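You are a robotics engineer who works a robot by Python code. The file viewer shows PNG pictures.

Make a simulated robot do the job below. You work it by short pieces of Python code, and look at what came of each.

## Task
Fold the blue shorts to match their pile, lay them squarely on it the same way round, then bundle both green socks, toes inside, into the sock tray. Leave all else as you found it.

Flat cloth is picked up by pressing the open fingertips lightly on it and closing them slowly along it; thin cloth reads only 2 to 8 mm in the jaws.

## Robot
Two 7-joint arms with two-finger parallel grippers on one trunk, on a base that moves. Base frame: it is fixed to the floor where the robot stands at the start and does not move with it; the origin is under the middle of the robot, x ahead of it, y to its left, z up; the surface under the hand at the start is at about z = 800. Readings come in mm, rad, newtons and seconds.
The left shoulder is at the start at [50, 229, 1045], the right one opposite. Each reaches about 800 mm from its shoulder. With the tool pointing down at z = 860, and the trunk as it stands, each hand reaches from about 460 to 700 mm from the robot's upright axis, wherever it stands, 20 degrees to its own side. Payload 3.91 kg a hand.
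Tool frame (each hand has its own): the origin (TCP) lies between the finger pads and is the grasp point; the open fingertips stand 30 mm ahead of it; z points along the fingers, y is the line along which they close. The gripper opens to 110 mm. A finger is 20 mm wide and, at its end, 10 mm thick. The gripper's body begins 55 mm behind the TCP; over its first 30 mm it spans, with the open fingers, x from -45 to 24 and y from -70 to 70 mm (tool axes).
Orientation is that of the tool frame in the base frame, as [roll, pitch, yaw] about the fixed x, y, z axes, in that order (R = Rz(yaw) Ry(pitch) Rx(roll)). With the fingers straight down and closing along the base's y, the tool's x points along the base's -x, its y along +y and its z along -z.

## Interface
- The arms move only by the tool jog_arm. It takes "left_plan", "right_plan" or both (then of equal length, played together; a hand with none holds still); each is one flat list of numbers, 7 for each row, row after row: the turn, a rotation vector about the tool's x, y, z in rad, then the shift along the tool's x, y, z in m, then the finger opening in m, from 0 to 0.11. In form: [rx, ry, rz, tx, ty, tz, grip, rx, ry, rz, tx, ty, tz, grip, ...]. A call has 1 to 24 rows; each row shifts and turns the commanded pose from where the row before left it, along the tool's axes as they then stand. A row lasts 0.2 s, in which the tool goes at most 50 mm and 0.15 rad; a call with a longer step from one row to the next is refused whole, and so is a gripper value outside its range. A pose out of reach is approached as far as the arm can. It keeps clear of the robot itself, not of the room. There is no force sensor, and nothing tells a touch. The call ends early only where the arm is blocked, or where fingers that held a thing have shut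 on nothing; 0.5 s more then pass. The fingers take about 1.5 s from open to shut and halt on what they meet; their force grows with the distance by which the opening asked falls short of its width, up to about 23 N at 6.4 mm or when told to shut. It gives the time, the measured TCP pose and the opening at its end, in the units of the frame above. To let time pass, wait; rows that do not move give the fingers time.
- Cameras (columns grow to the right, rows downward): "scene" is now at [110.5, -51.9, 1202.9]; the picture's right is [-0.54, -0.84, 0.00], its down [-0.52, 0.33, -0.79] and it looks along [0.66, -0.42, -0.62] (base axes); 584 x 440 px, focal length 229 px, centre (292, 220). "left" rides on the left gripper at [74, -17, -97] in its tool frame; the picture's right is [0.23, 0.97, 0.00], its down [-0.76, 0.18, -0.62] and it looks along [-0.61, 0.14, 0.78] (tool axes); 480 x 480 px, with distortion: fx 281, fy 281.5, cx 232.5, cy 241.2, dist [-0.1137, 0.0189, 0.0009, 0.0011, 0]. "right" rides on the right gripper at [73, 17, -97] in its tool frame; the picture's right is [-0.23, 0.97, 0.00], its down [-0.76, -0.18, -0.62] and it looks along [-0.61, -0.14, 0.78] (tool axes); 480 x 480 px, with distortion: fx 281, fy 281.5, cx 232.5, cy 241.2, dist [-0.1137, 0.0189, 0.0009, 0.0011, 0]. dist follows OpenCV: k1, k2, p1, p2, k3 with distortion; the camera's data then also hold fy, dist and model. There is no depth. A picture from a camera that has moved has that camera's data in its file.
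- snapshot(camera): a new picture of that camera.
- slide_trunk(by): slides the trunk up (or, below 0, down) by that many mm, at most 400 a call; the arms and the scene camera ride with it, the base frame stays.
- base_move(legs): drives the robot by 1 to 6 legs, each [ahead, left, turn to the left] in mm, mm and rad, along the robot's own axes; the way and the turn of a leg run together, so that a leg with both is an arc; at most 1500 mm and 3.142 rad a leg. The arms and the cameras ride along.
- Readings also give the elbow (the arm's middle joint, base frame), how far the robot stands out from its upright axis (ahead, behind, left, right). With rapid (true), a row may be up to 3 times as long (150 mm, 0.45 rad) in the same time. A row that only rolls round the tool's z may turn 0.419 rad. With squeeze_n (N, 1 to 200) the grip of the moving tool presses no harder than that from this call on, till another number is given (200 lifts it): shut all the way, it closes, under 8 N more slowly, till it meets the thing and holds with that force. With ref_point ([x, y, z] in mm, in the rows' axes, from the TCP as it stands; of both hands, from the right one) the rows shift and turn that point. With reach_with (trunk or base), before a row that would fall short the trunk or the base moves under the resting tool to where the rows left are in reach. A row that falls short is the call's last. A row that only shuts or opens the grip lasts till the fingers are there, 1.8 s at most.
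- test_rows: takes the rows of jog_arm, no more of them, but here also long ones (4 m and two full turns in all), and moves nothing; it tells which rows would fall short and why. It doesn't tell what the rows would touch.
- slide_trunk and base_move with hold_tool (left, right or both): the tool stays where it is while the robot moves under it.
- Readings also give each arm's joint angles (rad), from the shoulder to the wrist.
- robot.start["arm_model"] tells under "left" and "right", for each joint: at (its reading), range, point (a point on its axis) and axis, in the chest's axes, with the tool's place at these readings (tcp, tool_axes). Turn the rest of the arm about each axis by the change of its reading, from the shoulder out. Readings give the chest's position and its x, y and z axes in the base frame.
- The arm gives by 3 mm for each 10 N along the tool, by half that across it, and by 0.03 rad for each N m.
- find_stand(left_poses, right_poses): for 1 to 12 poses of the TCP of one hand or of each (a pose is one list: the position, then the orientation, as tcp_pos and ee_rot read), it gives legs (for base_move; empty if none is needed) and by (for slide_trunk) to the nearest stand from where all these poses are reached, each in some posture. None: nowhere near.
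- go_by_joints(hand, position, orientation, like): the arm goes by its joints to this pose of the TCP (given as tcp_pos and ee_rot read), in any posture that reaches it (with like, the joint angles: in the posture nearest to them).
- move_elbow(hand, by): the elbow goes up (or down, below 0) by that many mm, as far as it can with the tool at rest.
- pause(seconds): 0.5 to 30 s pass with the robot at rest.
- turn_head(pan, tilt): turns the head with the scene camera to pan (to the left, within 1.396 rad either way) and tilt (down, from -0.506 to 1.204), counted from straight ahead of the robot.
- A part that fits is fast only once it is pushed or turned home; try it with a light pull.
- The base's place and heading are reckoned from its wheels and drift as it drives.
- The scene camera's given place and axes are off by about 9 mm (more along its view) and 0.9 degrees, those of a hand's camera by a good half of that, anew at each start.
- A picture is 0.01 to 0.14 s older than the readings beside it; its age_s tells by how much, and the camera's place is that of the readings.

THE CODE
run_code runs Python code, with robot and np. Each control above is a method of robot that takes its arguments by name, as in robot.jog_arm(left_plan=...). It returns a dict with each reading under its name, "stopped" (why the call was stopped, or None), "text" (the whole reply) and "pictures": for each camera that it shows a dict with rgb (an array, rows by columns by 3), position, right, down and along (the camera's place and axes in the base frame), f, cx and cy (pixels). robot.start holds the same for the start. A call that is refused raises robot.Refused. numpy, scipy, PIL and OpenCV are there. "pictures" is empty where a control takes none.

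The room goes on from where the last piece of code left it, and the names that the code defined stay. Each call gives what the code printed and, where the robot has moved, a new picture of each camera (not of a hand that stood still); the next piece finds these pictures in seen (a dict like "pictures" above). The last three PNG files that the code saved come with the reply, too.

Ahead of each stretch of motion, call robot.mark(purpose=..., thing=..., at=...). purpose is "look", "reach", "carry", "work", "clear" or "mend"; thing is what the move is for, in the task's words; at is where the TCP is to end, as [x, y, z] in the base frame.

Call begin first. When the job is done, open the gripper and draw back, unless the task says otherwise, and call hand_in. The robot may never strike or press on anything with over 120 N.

Request:
begin()

```text
The code runs in /workdir/runs/start0.
clock: 0.0
left_tcp_pos: [417.7, -19.2, 959.6]
left_ee_rot: [3.138, 0.002, -3.137]
left_finger_gap: 110.1
left_joint angles: [1.737, 0.195, -1.438, 1.59, 1.735, -1.733, 1.424]
left_elbow: [353.0, 270.0, 1097.9]
right_tcp_pos: [401.3, -413.1, 936.3]
right_ee_rot: [-3.138, -0.007, 3.139]
right_finger_gap: 110.1
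right_joint angles: [1.778, 1.36, -1.55, 1.822, -1.471, 1.785, -2.669]
right_elbow: [132.1, -527.8, 1063.0]
trunk travel left (down, up): [-265.0, 238.0]
robot x, y, heading: [1.9, 1.6, -0.002]
stands out: [460.0, 300.0, 320.0, 590.0]
chest position: [0.2, 0.0, 1045.4]
chest axes: [[1.0, 0.0, 0.0], [0.0, 1.0, 0.0], [0.0, 0.0, 1.0]]
head pan, tilt: [-0.569, 0.663]
at 0 s; pictures: scene, right, left
```

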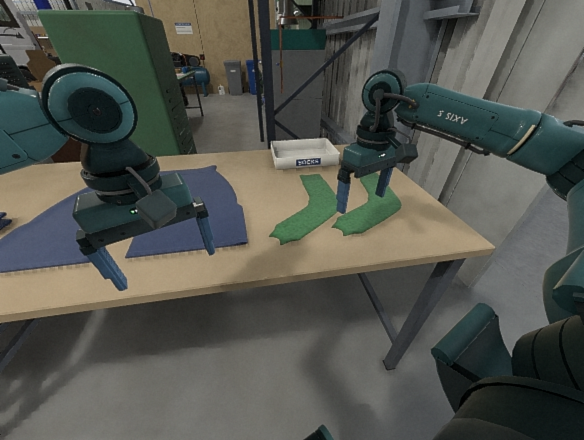

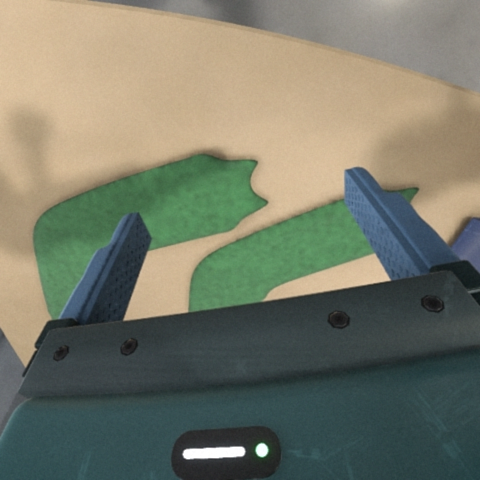

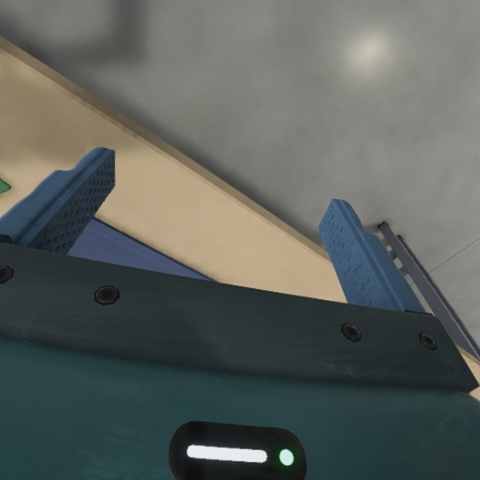

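```python
import numpy as np, cv2, json
from PIL import Image
print(robot.start.keys())
for k,v in robot.start['pictures'].items():
    print(k,{a:(b if a!='rgb' else b.shape) for a,b in v.items()})
print(json.dumps(robot.start['arm_model'],default=lambda o:o.tolist() if hasattr(o,'tolist') else str(o)))
print(robot.start['text'])
def save(p,name,scale=2,crop=None):
    im=p['rgb'] if isinstance(p,dict) else p
    if crop is not None:
        im=im[crop[1]:crop[3],crop[0]:crop[2]]
    im=cv2.resize(np.ascontiguousarray(im),None,fx=scale,fy=scale,interpolation=cv2.INTER_CUBIC)
    Image.fromarray(im).save(name)
save(robot.start['pictures']['scene'],'s0.png',2.5)
print([x for x in dir(robot) if not x.startswith('_')])
```

```text
dict_keys(['stopped', 'text', 'clock', 'left_tcp_pos', 'left_ee_rot', 'left_finger_gap', 'left_joint angles', 'left_elbow', 'right_tcp_pos', 'right_ee_rot', 'right_finger_gap', 'right_joint angles', 'right_elbow', 'trunk travel left (down, up)', 'robot x, y, heading', 'stands out', 'chest position', 'chest axes', 'head pan, tilt', 'pictures', 'arm_model'])
scene {'position': array([ 110.5,  -51.9, 1202.9]), 'right': array([-0.5388, -0.8425,  0.    ]), 'down': array([-0.5186,  0.3316, -0.7881]), 'along': array([ 0.6639, -0.4246, -0.6156]), 'f': 229.1, 'cx': 292.0, 'cy': 220.0, 'age_s': 0.024, 'rgb': (440, 584, 3)}
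right {'position': array([ 329.8, -396. , 1035.1]), 'right': array([ 0.2297,  0.9732, -0.0046]), 'down': array([ 0.7654, -0.1778,  0.6185]), 'along': array([ 0.6011, -0.1456, -0.7857]), 'f': 281.0, 'cx': 232.5, 'cy': 241.2, 'fy': 281.5, 'dist': array([-0.1137,  0.0189,  0.0009,  0.0011,  0.    ]), 'model': 'radial', 'age_s': 0.032, 'rgb': (480, 480, 3)}
left {'position': array([ 344.6,  -37.7, 1054.4]), 'right': array([-0.2325,  0.9726,  0.0029]), 'down': array([0.7591, 0.1796, 0.6257]), 'along': array([ 0.608 ,  0.1476, -0.7801]), 'f': 281.0, 'cx': 232.5, 'cy': 241.2, 'fy': 281.5, 'dist': array([-0.1137,  0.0189,  0.0009,  0.0011,  0.    ]), 'model': 'radial', 'age_s': 0.027, 'rgb': (480, 480, 3)}
{"left": {"at": [1.73608, 0.19478, -1.43815, 1.58999, 1.73573, -1.73311, 1.42506], "range": [[-1.15192, 2.96706], [-0.40143, 2.56563], [-2.56563, 2.56563], [0.03491, 2.51327], [-2.86234, 2.86234], [-2.00713, 2.00713], [-3.00197, 3.00197]], "point": [[50.0, 164.6, 0.0], [50.0, 229.0, 0.0], [140.0, 247.0, 15.0], [353.3, 269.6, 53.3], [387.0, 179.3, 71.8], [417.4, -19.8, 104.2], [417.5, -19.6, 49.2]], "axis": [[0.0, -1.0, 0.0], [-0.1645, 0.0, 0.9864], [-0.9677, -0.1936, -0.1614], [0.1883, -0.1297, -0.9735], [-0.1488, 0.976, -0.1589], [-0.9885, -0.1511, -0.0025], [-0.002, -0.0031, 1.0]], "slides": [false, false, false, false, false, false, false], "tcp": [417.8, -19.2, -85.8], "tool_axes": [[-1.0, -0.0059, -0.002], [-0.006, 1.0, 0.0031], [0.002, 0.0031, -1.0]]}, "right": {"at": [1.77884, 1.36031, -1.55038, 1.82143, -1.47166, 1.78477, -2.66791], "range": [[-1.15192, 2.96706], [-0.40143, 2.56563], [-2.56563, 2.56563], [0.03491, 2.51327], [-2.86234, 2.86234], [-2.00713, 2.00713], [-3.00197, 3.00197]], "point": [[50.0, -164.6, 0.0], [50.0, -229.0, 0.0], [69.0, -319.9, 4.0], [132.4, -528.0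, 17.8], [224.8, -503.2, 39.4], [402.7, -412.4, 81.1], [402.3, -412.6, 26.1]], "axis": [[0.0, -1.0, 0.0], [0.2065, 0.0, -0.9784], [0.2045, -0.9779, 0.0432], [-0.2261, -0.0043, 0.9741], [0.872, 0.4449, 0.2043], [-0.4545, 0.8907, 0.0], [-0.0073, -0.0037, -1.0]], "slides": [false, false, false, false, false, false, false], "tcp": [401.3, -413.1, -108.9], "tool_axes": [[-1.0, 0.0019, 0.0073], [0.0019, 1.0, -0.0037], [-0.0073, -0.0037, -1.0]]}}
clock: 0.0
left_tcp_pos: [417.7, -19.2, 959.6]
left_ee_rot: [3.138, 0.002, -3.137]
left_finger_gap: 110.1
left_joint angles: [1.737, 0.195, -1.438, 1.59, 1.735, -1.733, 1.424]
left_elbow: [353.0, 270.0, 1097.9]
right_tcp_pos: [401.3, -413.1, 936.3]
right_ee_rot: [-3.138, -0.007, 3.139]
right_finger_gap: 110.1
right_joint angles: [1.778, 1.36, -1.55, 1.822, -1.471, 1.785, -2.669]
right_elbow: [132.1, -527.8, 1063.0]
trunk travel left (down, up): [-265.0, 238.0]
robot x, y, heading: [1.9, 1.6, -0.002]
stands out: [460.0, 300.0, 320.0, 590.0]
chest position: [0.2, 0.0, 1045.4]
chest axes: [[1.0, 0.0, 0.0], [0.0, 1.0, 0.0], [0.0, 0.0, 1.0]]
head pan, tilt: [-0.569, 0.663]
['Refused', 'start']
at 0 s; pictures: s0.png
```

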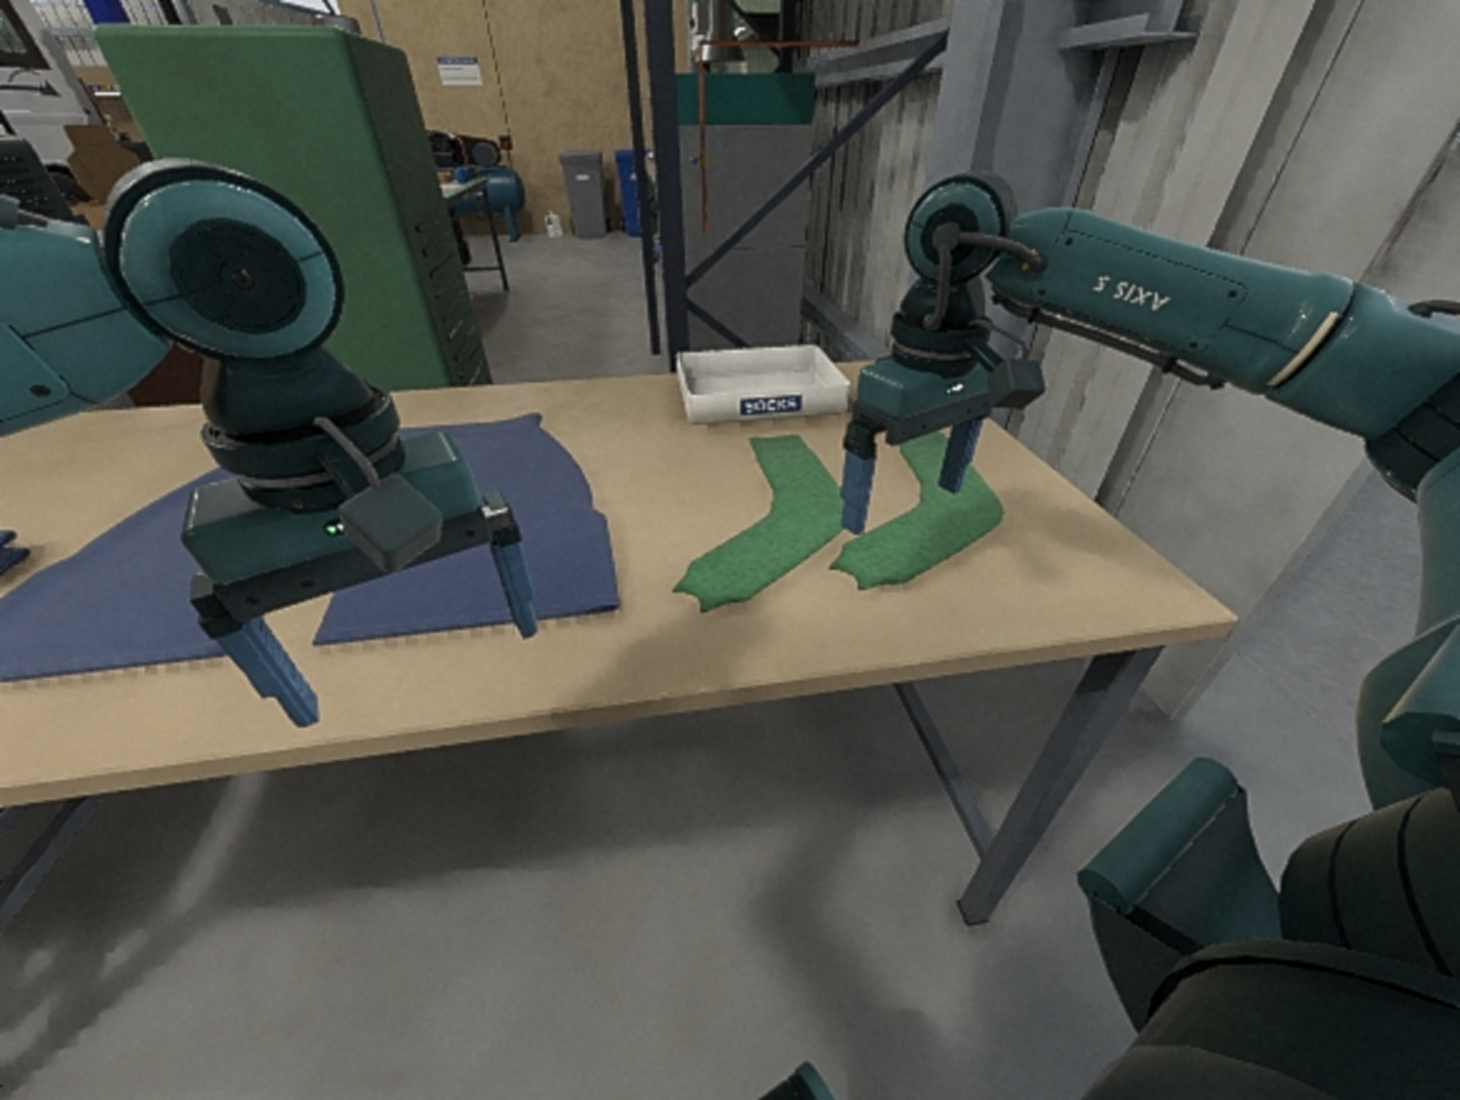

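```python
def ray(p,u,v):
    if 'dist' in p:
        K=np.array([[p['f'],0,p['cx']],[0,p['fy'],p['cy']],[0,0,1]])
        x,y=cv2.undistortPoints(np.array([[[u,v]]],float),K,np.array(p['dist']))[0,0]
    else:
        x=(u-p['cx'])/p['f']; y=(v-p['cy'])/p['f']
    d=p['along']+x*p['right']+y*p['down']
    return d/np.linalg.norm(d)
def hit(p,u,v,z=800):
    d=ray(p,u,v); t=(z-p['position'][2])/d[2]
    return p['position']+t*d
def proj(p,P):
    P=np.atleast_2d(np.array(P,float))-p['position']
    c=np.stack([P@p['right'],P@p['down'],P@p['along']],1)
    x=c[:,0]/c[:,2]; y=c[:,1]/c[:,2]
    if 'dist' in p:
        k1,k2,p1,p2,k3=p['dist']; r2=x*x+y*y
        f=1+k1*r2+k2*r2*r2+k3*r2**3
        x,y=x*f+2*p1*x*y+p2*(r2+2*x*x), y*f+p1*(r2+2*y*y)+2*p2*x*y
        return np.stack([p['f']*x+p['cx'],p['fy']*y+p['cy']],1)
    return np.stack([p['f']*x+p['cx'],p['f']*y+p['cy']],1)
S0=robot.start['pictures']['scene']
for n,(u,v) in dict(c1=(1236,620),e=(0,787),e2=(600,705),far=(390,392),far2=(670,374),re=(1000,430),hemR=(618,607),hemRi=(314,643),waistR=(540,414),tray1=(686,422),tray2=(848,414)).items():
    print(n,hit(S0,u/2.5,v/2.5).round(0))
robot.mark(purpose='look',thing='pile of shorts',at=[417.7,-19.2,959.6])
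r=robot.turn_head(pan=0.15,tilt=0.6)
print(r['text'])
S1=robot.snapshot(camera='scene')['pictures']['scene']
save(S1,'s1.png',2.5)
```

```text
c1 [ 181. -690.  800.]
e [597. 285. 800.]
e2 [ 424. -122.  800.]
far [1251.  -68.  800.]
far2 [1060. -525.  800.]
re [ 574. -849.  800.]
hemR [ 527. -184.  800.]
hemRi [637.  79. 800.]
waistR [1019. -262.  800.]
tray1 [ 863. -450.  800.]
tray2 [ 746. -688.  800.]
clock: 1.5
left_tcp_pos: [417.7, -19.2, 959.6]
left_ee_rot: [3.138, 0.002, -3.137]
left_finger_gap: 110.1
left_joint angles: [1.737, 0.195, -1.438, 1.59, 1.735, -1.733, 1.426]
left_elbow: [353.0, 270.0, 1097.9]
right_tcp_pos: [401.3, -413.1, 936.3]
right_ee_rot: [-3.138, -0.007, 3.139]
right_finger_gap: 110.1
right_joint angles: [1.778, 1.36, -1.55, 1.822, -1.471, 1.785, -2.669]
right_elbow: [132.1, -527.8, 1063.0]
trunk travel left (down, up): [-265.0, 238.0]
robot x, y, heading: [1.9, 1.6, -0.002]
stands out: [460.0, 300.0, 320.0, 590.0]
chest position: [0.2, 0.0, 1045.4]
chest axes: [[1.0, 0.0, 0.0], [0.0, 1.0, 0.0], [0.0, 0.0, 1.0]]
head pan, tilt: [0.152, 0.6]
at 1 s; pictures: scene, s1.png
```

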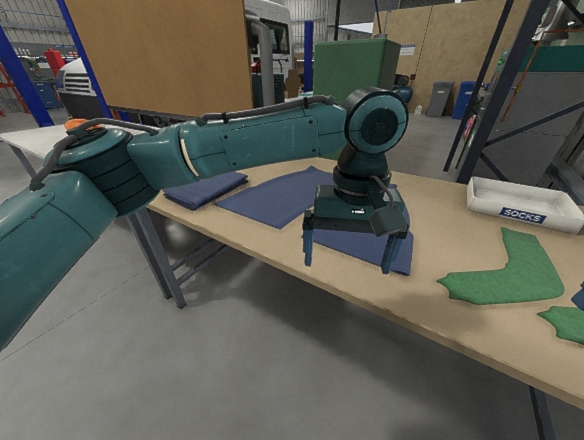

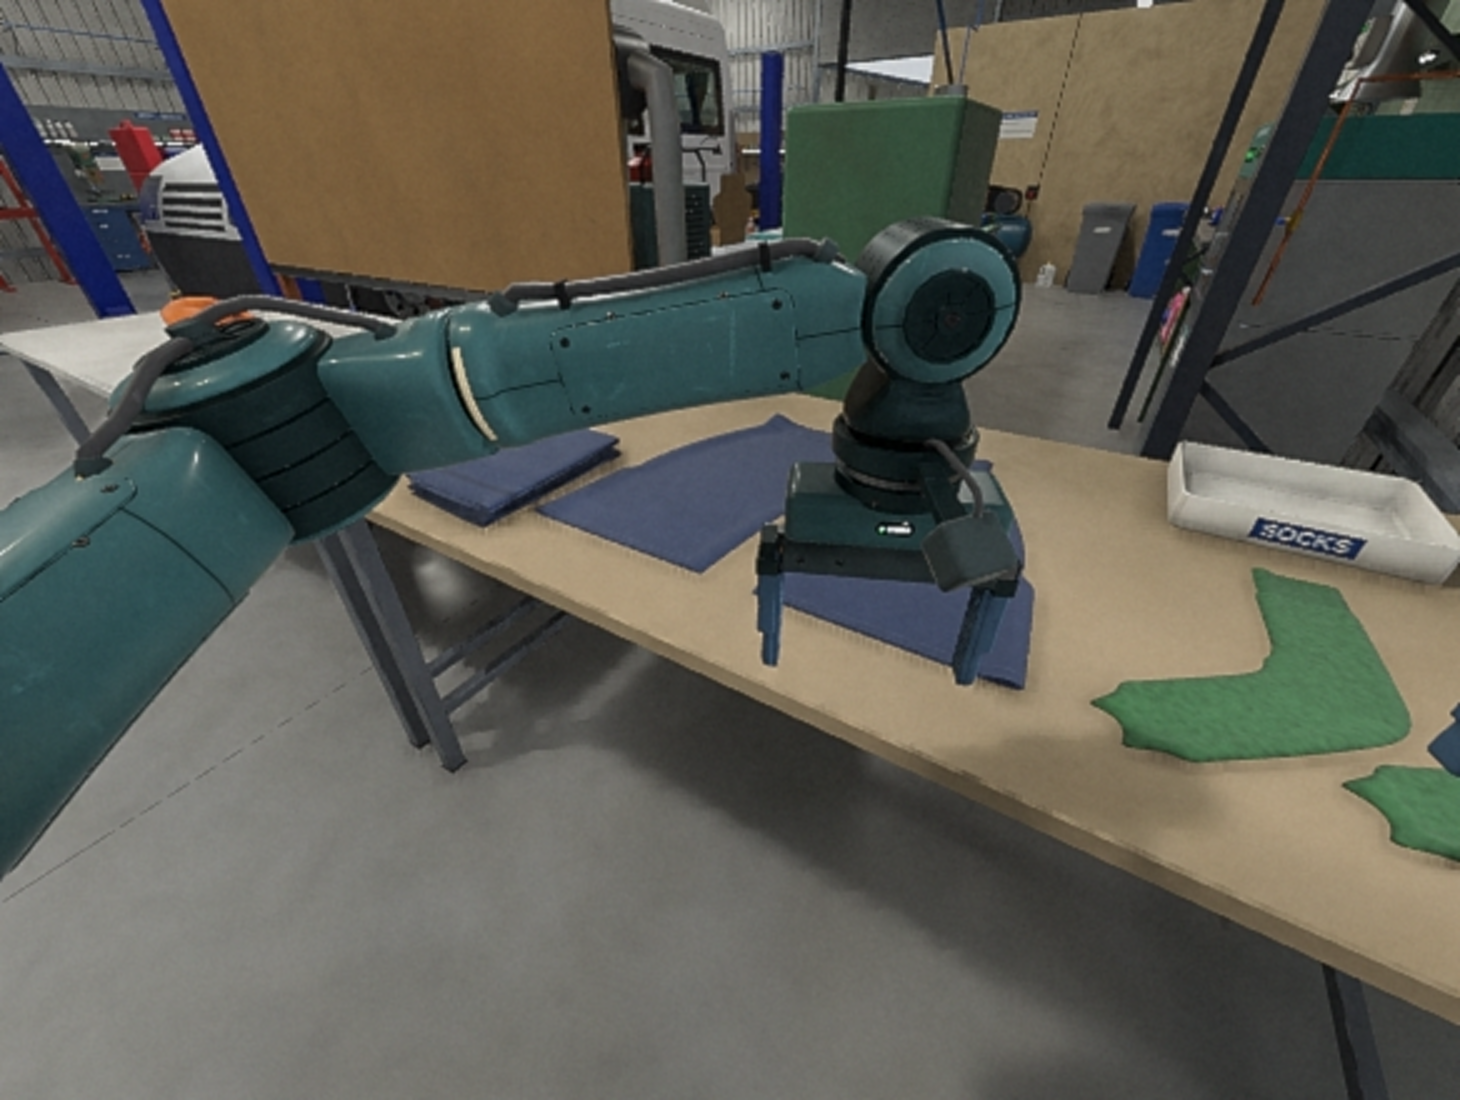

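```python
print({a:b for a,b in S1.items() if a!='rgb'})
for n,(u,v) in dict(e=(365,514),e2=(1460,1000),e3=(800,692),pile1=(482,526),pile2=(410,490),pile3=(620,455),hemL=(538,511),hemLi=(698,572),hemR=(1023,688),waistL=(778,416),waistR=(992,463),farL=(790,394)).items():
    print(n,hit(S1,u/2.5,v/2.5).round(0))
save(S1,'s1c.png',8,(140,150,300,240))
a=hit(S1,365/2.5,514/2.5); b=hit(S1,1460/2.5,1000/2.5)
print(np.arctan2(*(a-b)[[1,0]])-np.pi/2)
```

```text
{'position': array([ 127.2,   14.9, 1209.1]), 'right': array([ 0.1508, -0.9886,  0.    ]), 'down': array([-0.558 , -0.0851, -0.8255]), 'along': array([ 0.816 ,  0.1245, -0.5644]), 'f': 229.1, 'cx': 292.0, 'cy': 220.0, 'age_s': 0.033}
e [730. 621. 800.]
e2 [ 319. -391.  800.]
e3 [497.   6. 800.]
pile1 [725. 444. 800.]
pile2 [804. 602. 800.]
pile3 [969. 329. 800.]
hemL [774. 387. 800.]
hemLi [667. 136. 800.]
hemR [ 534. -200.  800.]
waistL [1184.   83.  800.]
waistR [1031. -278.  800.]
farL [1312.   68.  800.]
-0.3852992308197256
at 1 s; pictures: s1c.png
```

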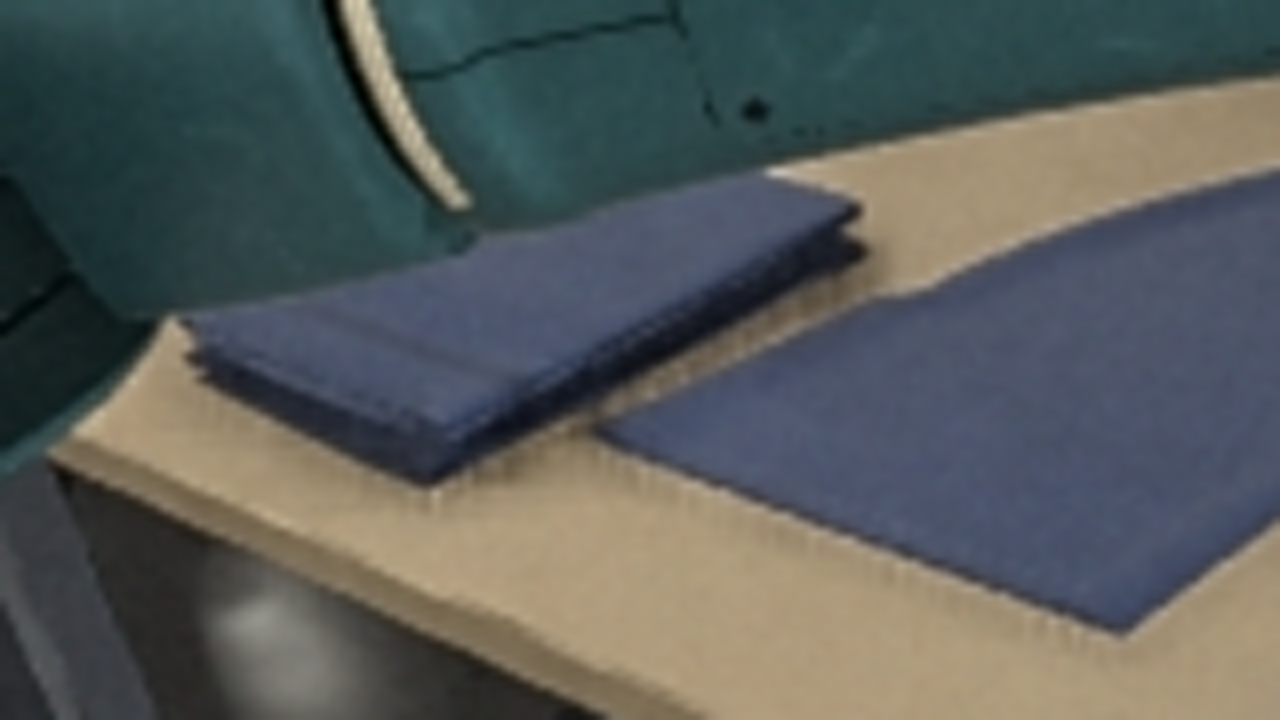

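```python
from scipy.spatial.transform import Rotation as Rot
TH=-0.395
def Rz(a): return Rot.from_euler('z',a).as_matrix()
RT=Rz(TH)
def T2B(p): return RT@np.array(p,float)
def B2T(p): return RT.T@np.array(p,float)
def ortho(p,X=(400,1250),Y=(-650,1000),z=800,s=1.0,grid=100):
    xs=np.arange(X[1],X[0],-1/s); ys=np.arange(Y[1],Y[0],-1/s)
    YY,XX=np.meshgrid(ys,xs)
    P=np.stack([XX.ravel(),YY.ravel(),np.full(XX.size,z)],1)@RT.T
    uv=proj(p,P)
    c=(P-p['position']); dep=c@p['along']
    bad=dep<=1
    if 'dist' in p:
        bad|=(np.hypot(c@p['right'],c@p['down'])/np.maximum(dep,1e-6))>1.5
    uv[bad]=-10
    im=cv2.remap(np.ascontiguousarray(p['rgb']),uv[:,0].reshape(XX.shape).astype(np.float32),uv[:,1].reshape(XX.shape).astype(np.float32),cv2.INTER_CUBIC)
    if grid:
        ov=im.copy()
        for x in range(int(np.ceil(X[0]/grid)*grid),int(X[1]),grid):
            r=int((X[1]-x)*s); cv2.line(ov,(0,r),(im.shape[1],r),(255,255,0),1)
        for y in range(int(np.ceil(Y[0]/grid)*grid),int(Y[1]),grid):
            c_=int((Y[1]-y)*s); cv2.line(ov,(c_,0),(c_,im.shape[0]),(255,255,0),1)
        im=cv2.addWeighted(ov,0.25,im,0.75,0)
        for x in range(int(np.ceil(X[0]/grid)*grid),int(X[1]),grid):
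            r=int((X[1]-x)*s); cv2.putText(im,str(x),(2,r-2),0,0.4,(255,0,0),1)
        for y in range(int(np.ceil(Y[0]/grid)*grid),int(Y[1]),grid):
            c_=int((Y[1]-y)*s); cv2.putText(im,str(y),(c_+2,12),0,0.4,(255,0,0),1)
    return im
Image.fromarray(np.vstack([ortho(S0,s=0.8),ortho(S1,s=0.8)])).save('o.png')
def tool_R(yaw=0,tilt=0,roll=0):
    # table frame: fingers down, closing along Y; yaw about z; tilt>0 points the fingers ahead (+X of the yawed frame)
    D=np.array([[-1,0,0],[0,1,0],[0,0,-1.]])
    return Rz(yaw)@Rot.from_euler('y',-tilt).as_matrix()@Rot.from_euler('x',roll).as_matrix()@D
def pose6(pT,R): return list(map(float,T2B(pT)))+list(map(float,Rot.from_matrix(RT@R).as_euler('xyz')))
for X in (800,900,950,1000,1040):
  for tilt in (0,0.5):
    try:
        r=robot.find_stand(left_poses=[pose6([X,500,830],tool_R(0,tilt))],right_poses=[pose6([X,170,830],tool_R(0,tilt))])
        print(X,tilt,r['text'])
    except Exception as e: print(X,tilt,e)
```

```text
800 0 legs: [[375.0, 150.0, 0.0], [0.0, 0.0, -0.262]]
by: 0.0
800 0.5 legs: [[300.0, 150.0, 0.0], [0.0, 0.0, -0.262]]
by: 0.0
900 0 legs: None
by: None
900 0.5 legs: [[375.0, 150.0, 0.0], [0.0, 0.0, -0.262]]
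by: 0.0
950 0 legs: None
by: None
950 0.5 legs: [[375.0, 150.0, 0.0], [0.0, 0.0, -0.262]]
by: 0.0
1000 0 legs: None
by: None
1000 0.5 legs: None
by: None
1040 0 legs: None
by: None
1040 0.5 legs: None
by: None
at 1 s; pictures: scene, o.png
```

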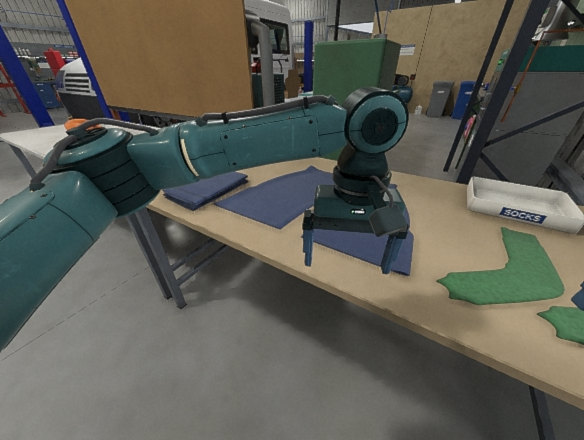

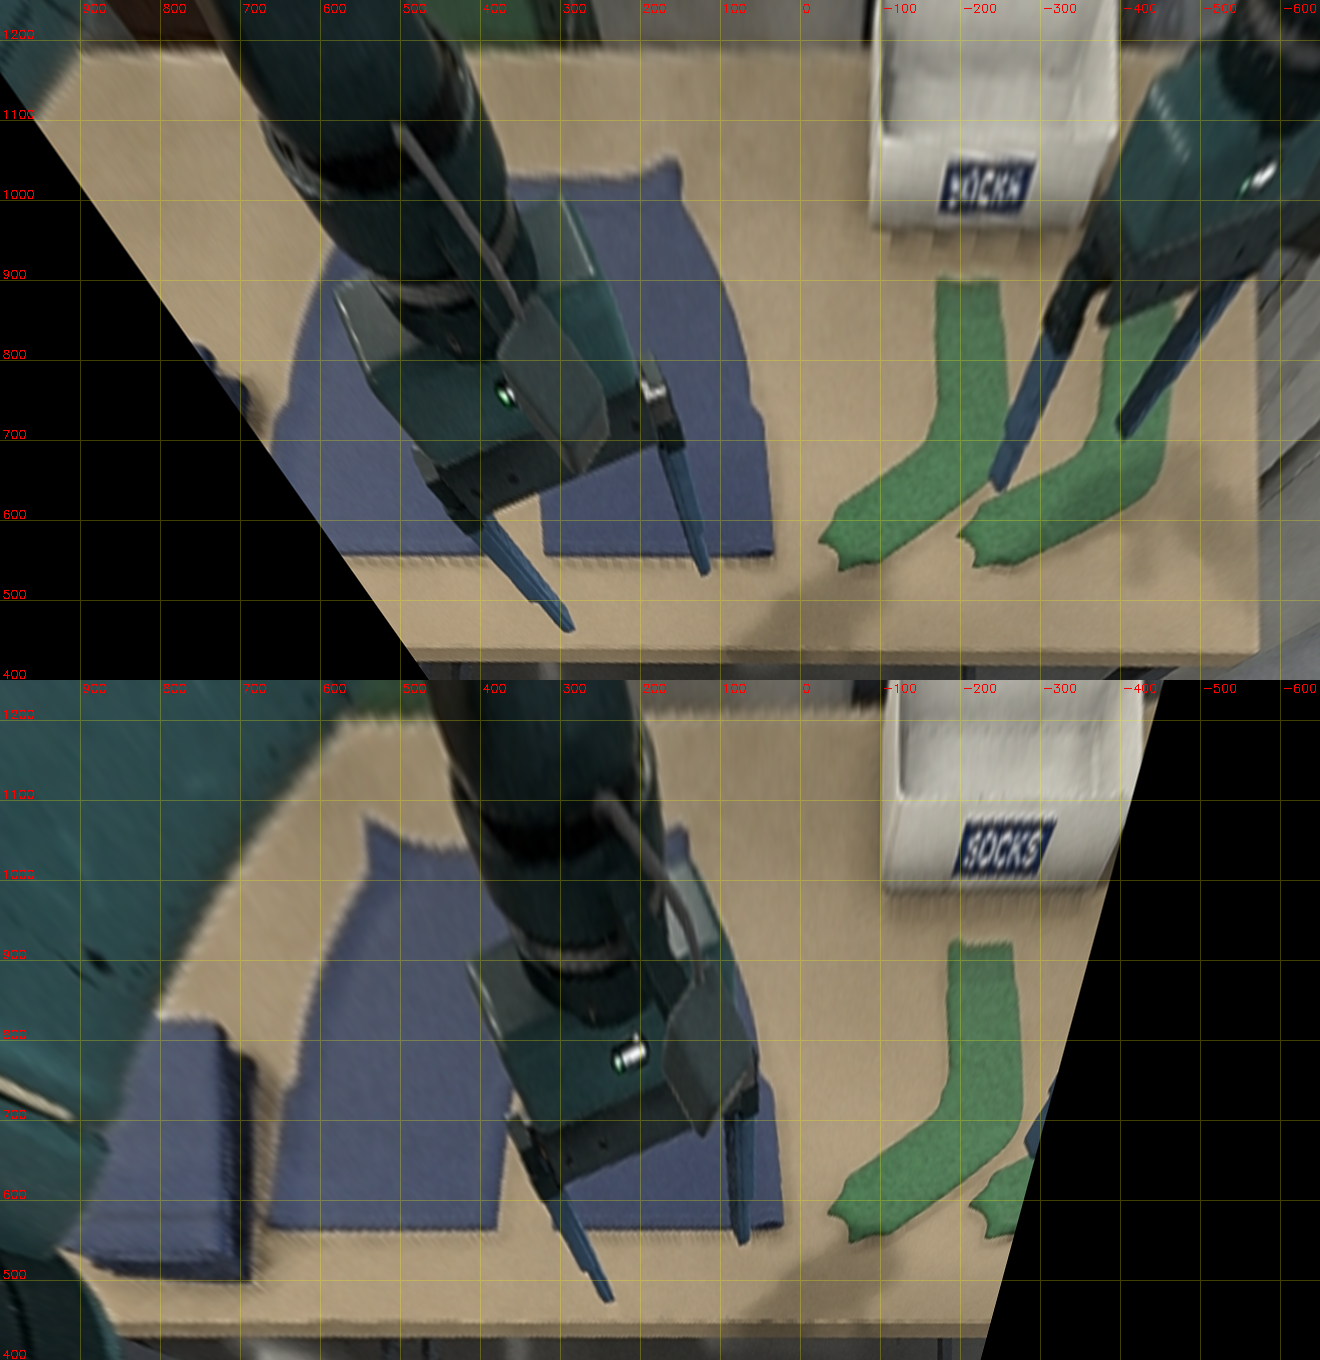

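```python
state={'r':r}
cur=dict(robot.start)
def upd(r):
    for k,v in r.items():
        if k not in('pictures','text','stopped'): cur[k]=v
    return r
def get(h):
    return B2T(cur[h+'_tcp_pos']), RT.T@Rot.from_euler('xyz',cur[h+'_ee_rot']).as_matrix()
def basepose():
    x,y,a=cur['robot x, y, heading']; p=B2T([x,y,0]); return p[0],p[1],a-TH
def show(r=None):
    if r is not None and r.get('stopped'): print('STOPPED',r['stopped'])
    for h in('left','right'):
        p,R=get(h); print(h,p.round(1),'z',R[:,2].round(2),'y',R[:,1].round(2),'gap',cur[h+'_finger_gap'],'q',cur[h+'_joint angles'])
    print('base',np.round(basepose(),3),'chest z',cur['chest position'][2],'t',cur['clock'])
def leg_to(X,Y,a=0):
    x0,y0,a0=basepose(); d=Rz(-a0)@np.array([X-x0,Y-y0,0]); t=a-a0
    V=np.eye(2) if abs(t)<1e-4 else np.array([[np.sin(t)/t,-(1-np.cos(t))/t],[(1-np.cos(t))/t,np.sin(t)/t]])
    v=np.linalg.solve(V,d[:2]); return [float(v[0]),float(v[1]),float(t)]
def rows_from(p,R,poses):
    out=[]
    for (p1,R1,g) in poses:
        rv=Rot.from_matrix(R.T@R1).as_rotvec(); t=R.T@(np.array(p1,float)-p)/1000
        out.append([*map(float,rv),*map(float,t),float(g)/1000]); p=np.array(p1,float); R=R1
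    return out
def seg(p0,R0,g0,p1,R1,g1,n=None,v=45,w=0.135):
    p0=np.array(p0,float);p1=np.array(p1,float)
    rv=Rot.from_matrix(R0.T@R1).as_rotvec()
    if n is None: n=max(1,int(np.ceil(max(np.linalg.norm(p1-p0)/v,np.linalg.norm(rv)/w))))
    return [(p0+(p1-p0)*k/n,R0@Rot.from_rotvec(rv*k/n).as_matrix(),g0+(g1-g0)*k/n) for k in range(1,n+1)]
def play(L=None,R=None,**kw):
    n=max(len(L or []),len(R or [])); r=None
    P={}
    for h,ps in(('left',L),('right',R)):
        if ps:
            ps=list(ps)+[ps[-1]]*(n-len(ps)); P[h]=rows_from(*get(h),ps)
    for i in range(0,n,24):
        r=upd(robot.jog_arm(**{h+'_plan':sum(v[i:i+24],[]) for h,v in P.items()},**kw))
        if r['stopped']: print('STOPPED at chunk',i,r['text'][:600]); break
    return r
def test(L=None,R=None):
    P={h+'_plan':sum(rows_from(*get(h),ps),[]) for h,ps in(('left',L),('right',R)) if ps}
    return robot.test_rows(**P)['text']
def mark(purpose,thing,at): robot.mark(purpose=purpose,thing=thing,at=[float(x) for x in T2B(at)])
def snap(c): return robot.snapshot(camera=c)['pictures'][c]
mark('look','pile of shorts',[560,800,1050])
lg=leg_to(130,500); print(lg)
r=upd(robot.base_move(legs=[lg])); show(r)
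r=upd(robot.slide_trunk(by=150)); show(r)
p,R=get('left')
r=play(L=seg(p,R,110,[545,790,1030],tool_R(0),110)); show(r)
r=upd(robot.turn_head(pan=0,tilt=0.9))
S2=snap('scene'); L2=snap('left')
save(S2,'s2.png',2.5); save(L2,'l2.png',2.5)
```

```text
[225.01530567214817, 466.04717637398164, -0.393]
left [540.4 481.3 959.3] z [ 0.  0. -1.] y [-0.01  1.    0.  ] gap 110.1 q [1.737, 0.195, -1.438, 1.59, 1.735, -1.733, 1.424]
right [527.5  87.1 936.4] z [-0.01 -0.   -1.  ] y [-0.01  1.   -0.  ] gap 110.1 q [1.778, 1.36, -1.55, 1.822, -1.471, 1.785, -2.669]
base [1.21774e+02 4.91941e+02 6.00000e-03] chest z 1045.2 t 5.9
left [ 540.4  480.3 1108.2] z [ 0.  0. -1.] y [-0.01  1.    0.  ] gap 110.1 q [1.728, 0.195, -1.436, 1.592, 1.728, -1.733, 1.426]
right [ 527.2   86.1 1085.6] z [-0.01 -0.   -1.  ] y [-0.01  1.   -0.  ] gap 110.1 q [1.749, 1.363, -1.522, 1.824, -1.478, 1.784, -2.667]
base [1.21759e+02 4.91718e+02 6.00000e-03] chest z 1196.9 t 8.2
left [ 544.2  790.6 1030.3] z [ 0.   -0.01 -1.  ] y [-0.01  1.   -0.01] gap 110.1 q [1.567, 1.108, -1.484, 1.93, 1.602, -1.646, 0.819]
right [ 527.    86.2 1086.4] z [-0.01 -0.   -1.  ] y [-0.01  1.   -0.  ] gap 110.1 q [1.752, 1.361, -1.52, 1.822, -1.475, 1.791, -2.667]
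base [1.2172e+02 4.9181e+02 6.0000e-03] chest z 1194.7 t 10.3
at 11 s; pictures: scene, right, left, s2.png, l2.png
```

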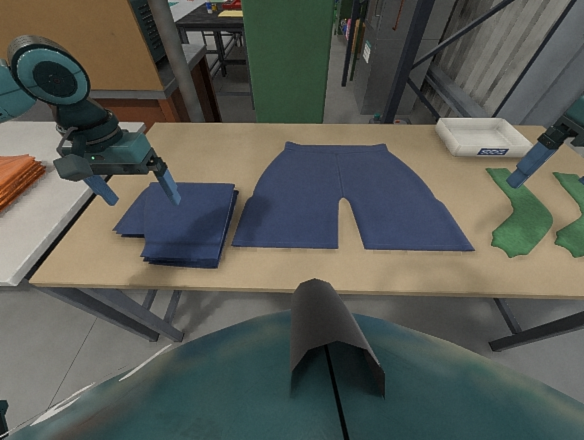

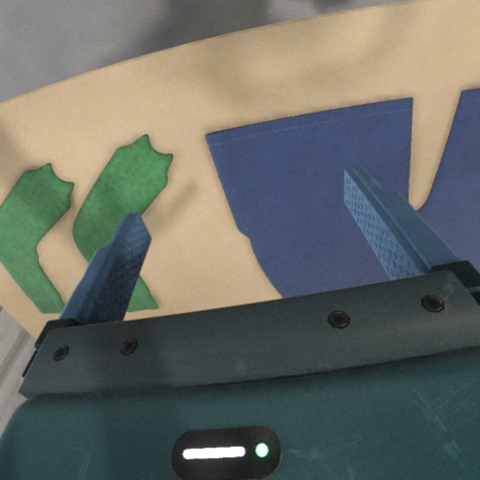

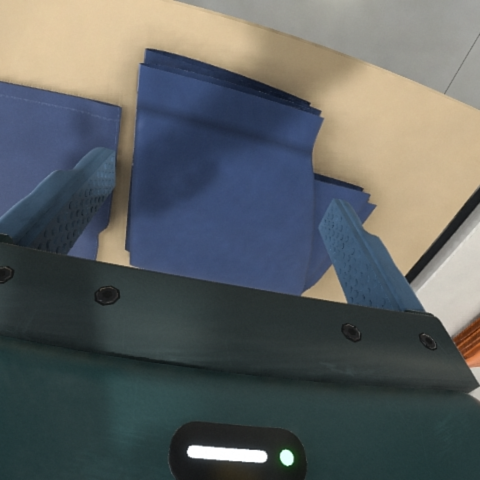

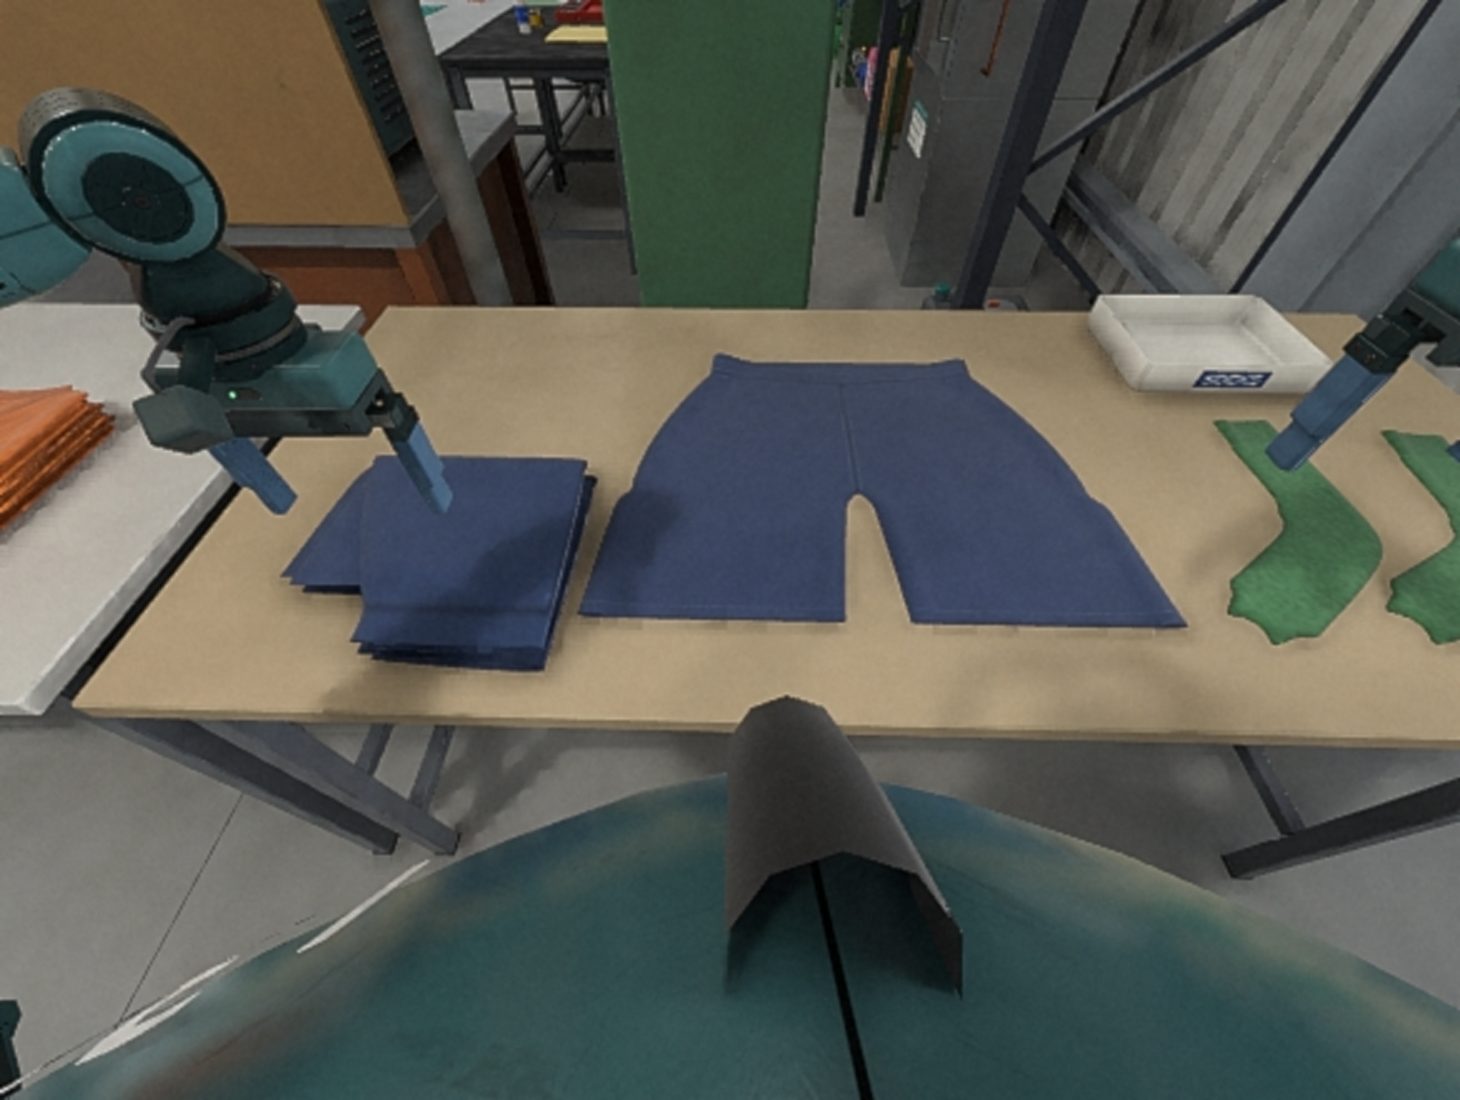

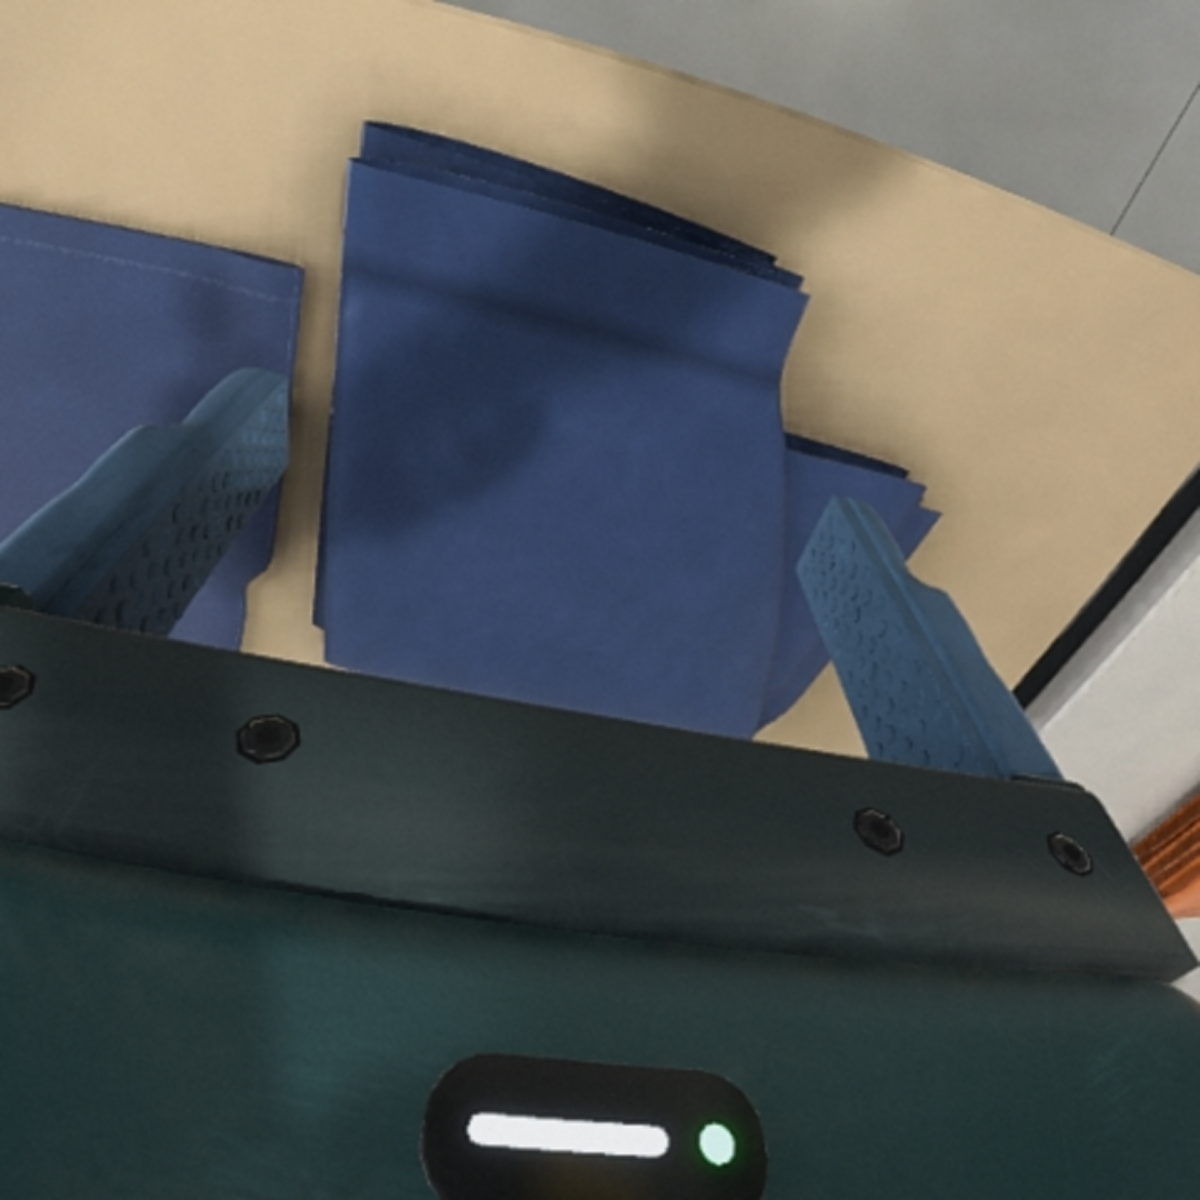

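```python
R2=snap('right')
def avg(c,n=6):
    ps=[snap(c) for _ in range(n)]; p=dict(ps[0]); p['rgb']=np.mean([q['rgb'].astype(float) for q in ps],0).round().astype(np.uint8); return p
S2=avg('scene'); L2=avg('left',3); R2=avg('right',3)
def bright(im,g=0.6): return (255*(im/255.)**g).astype(np.uint8)
Image.fromarray(bright(ortho(S2,X=(400,1250),Y=(-100,1150),s=1.2),0.75)).save('o.png')
Image.fromarray(np.hstack([bright(ortho(L2,X=(400,900),Y=(500,1100),s=1.5)),bright(ortho(R2,X=(400,900),Y=(-100,450),s=1.5))])).save('o2.png')
save(bright(S2['rgb']),'s2c.png',9,(100,170,260,280))
```

```text
at 11 s; pictures: o.png, o2.png, s2c.png
```

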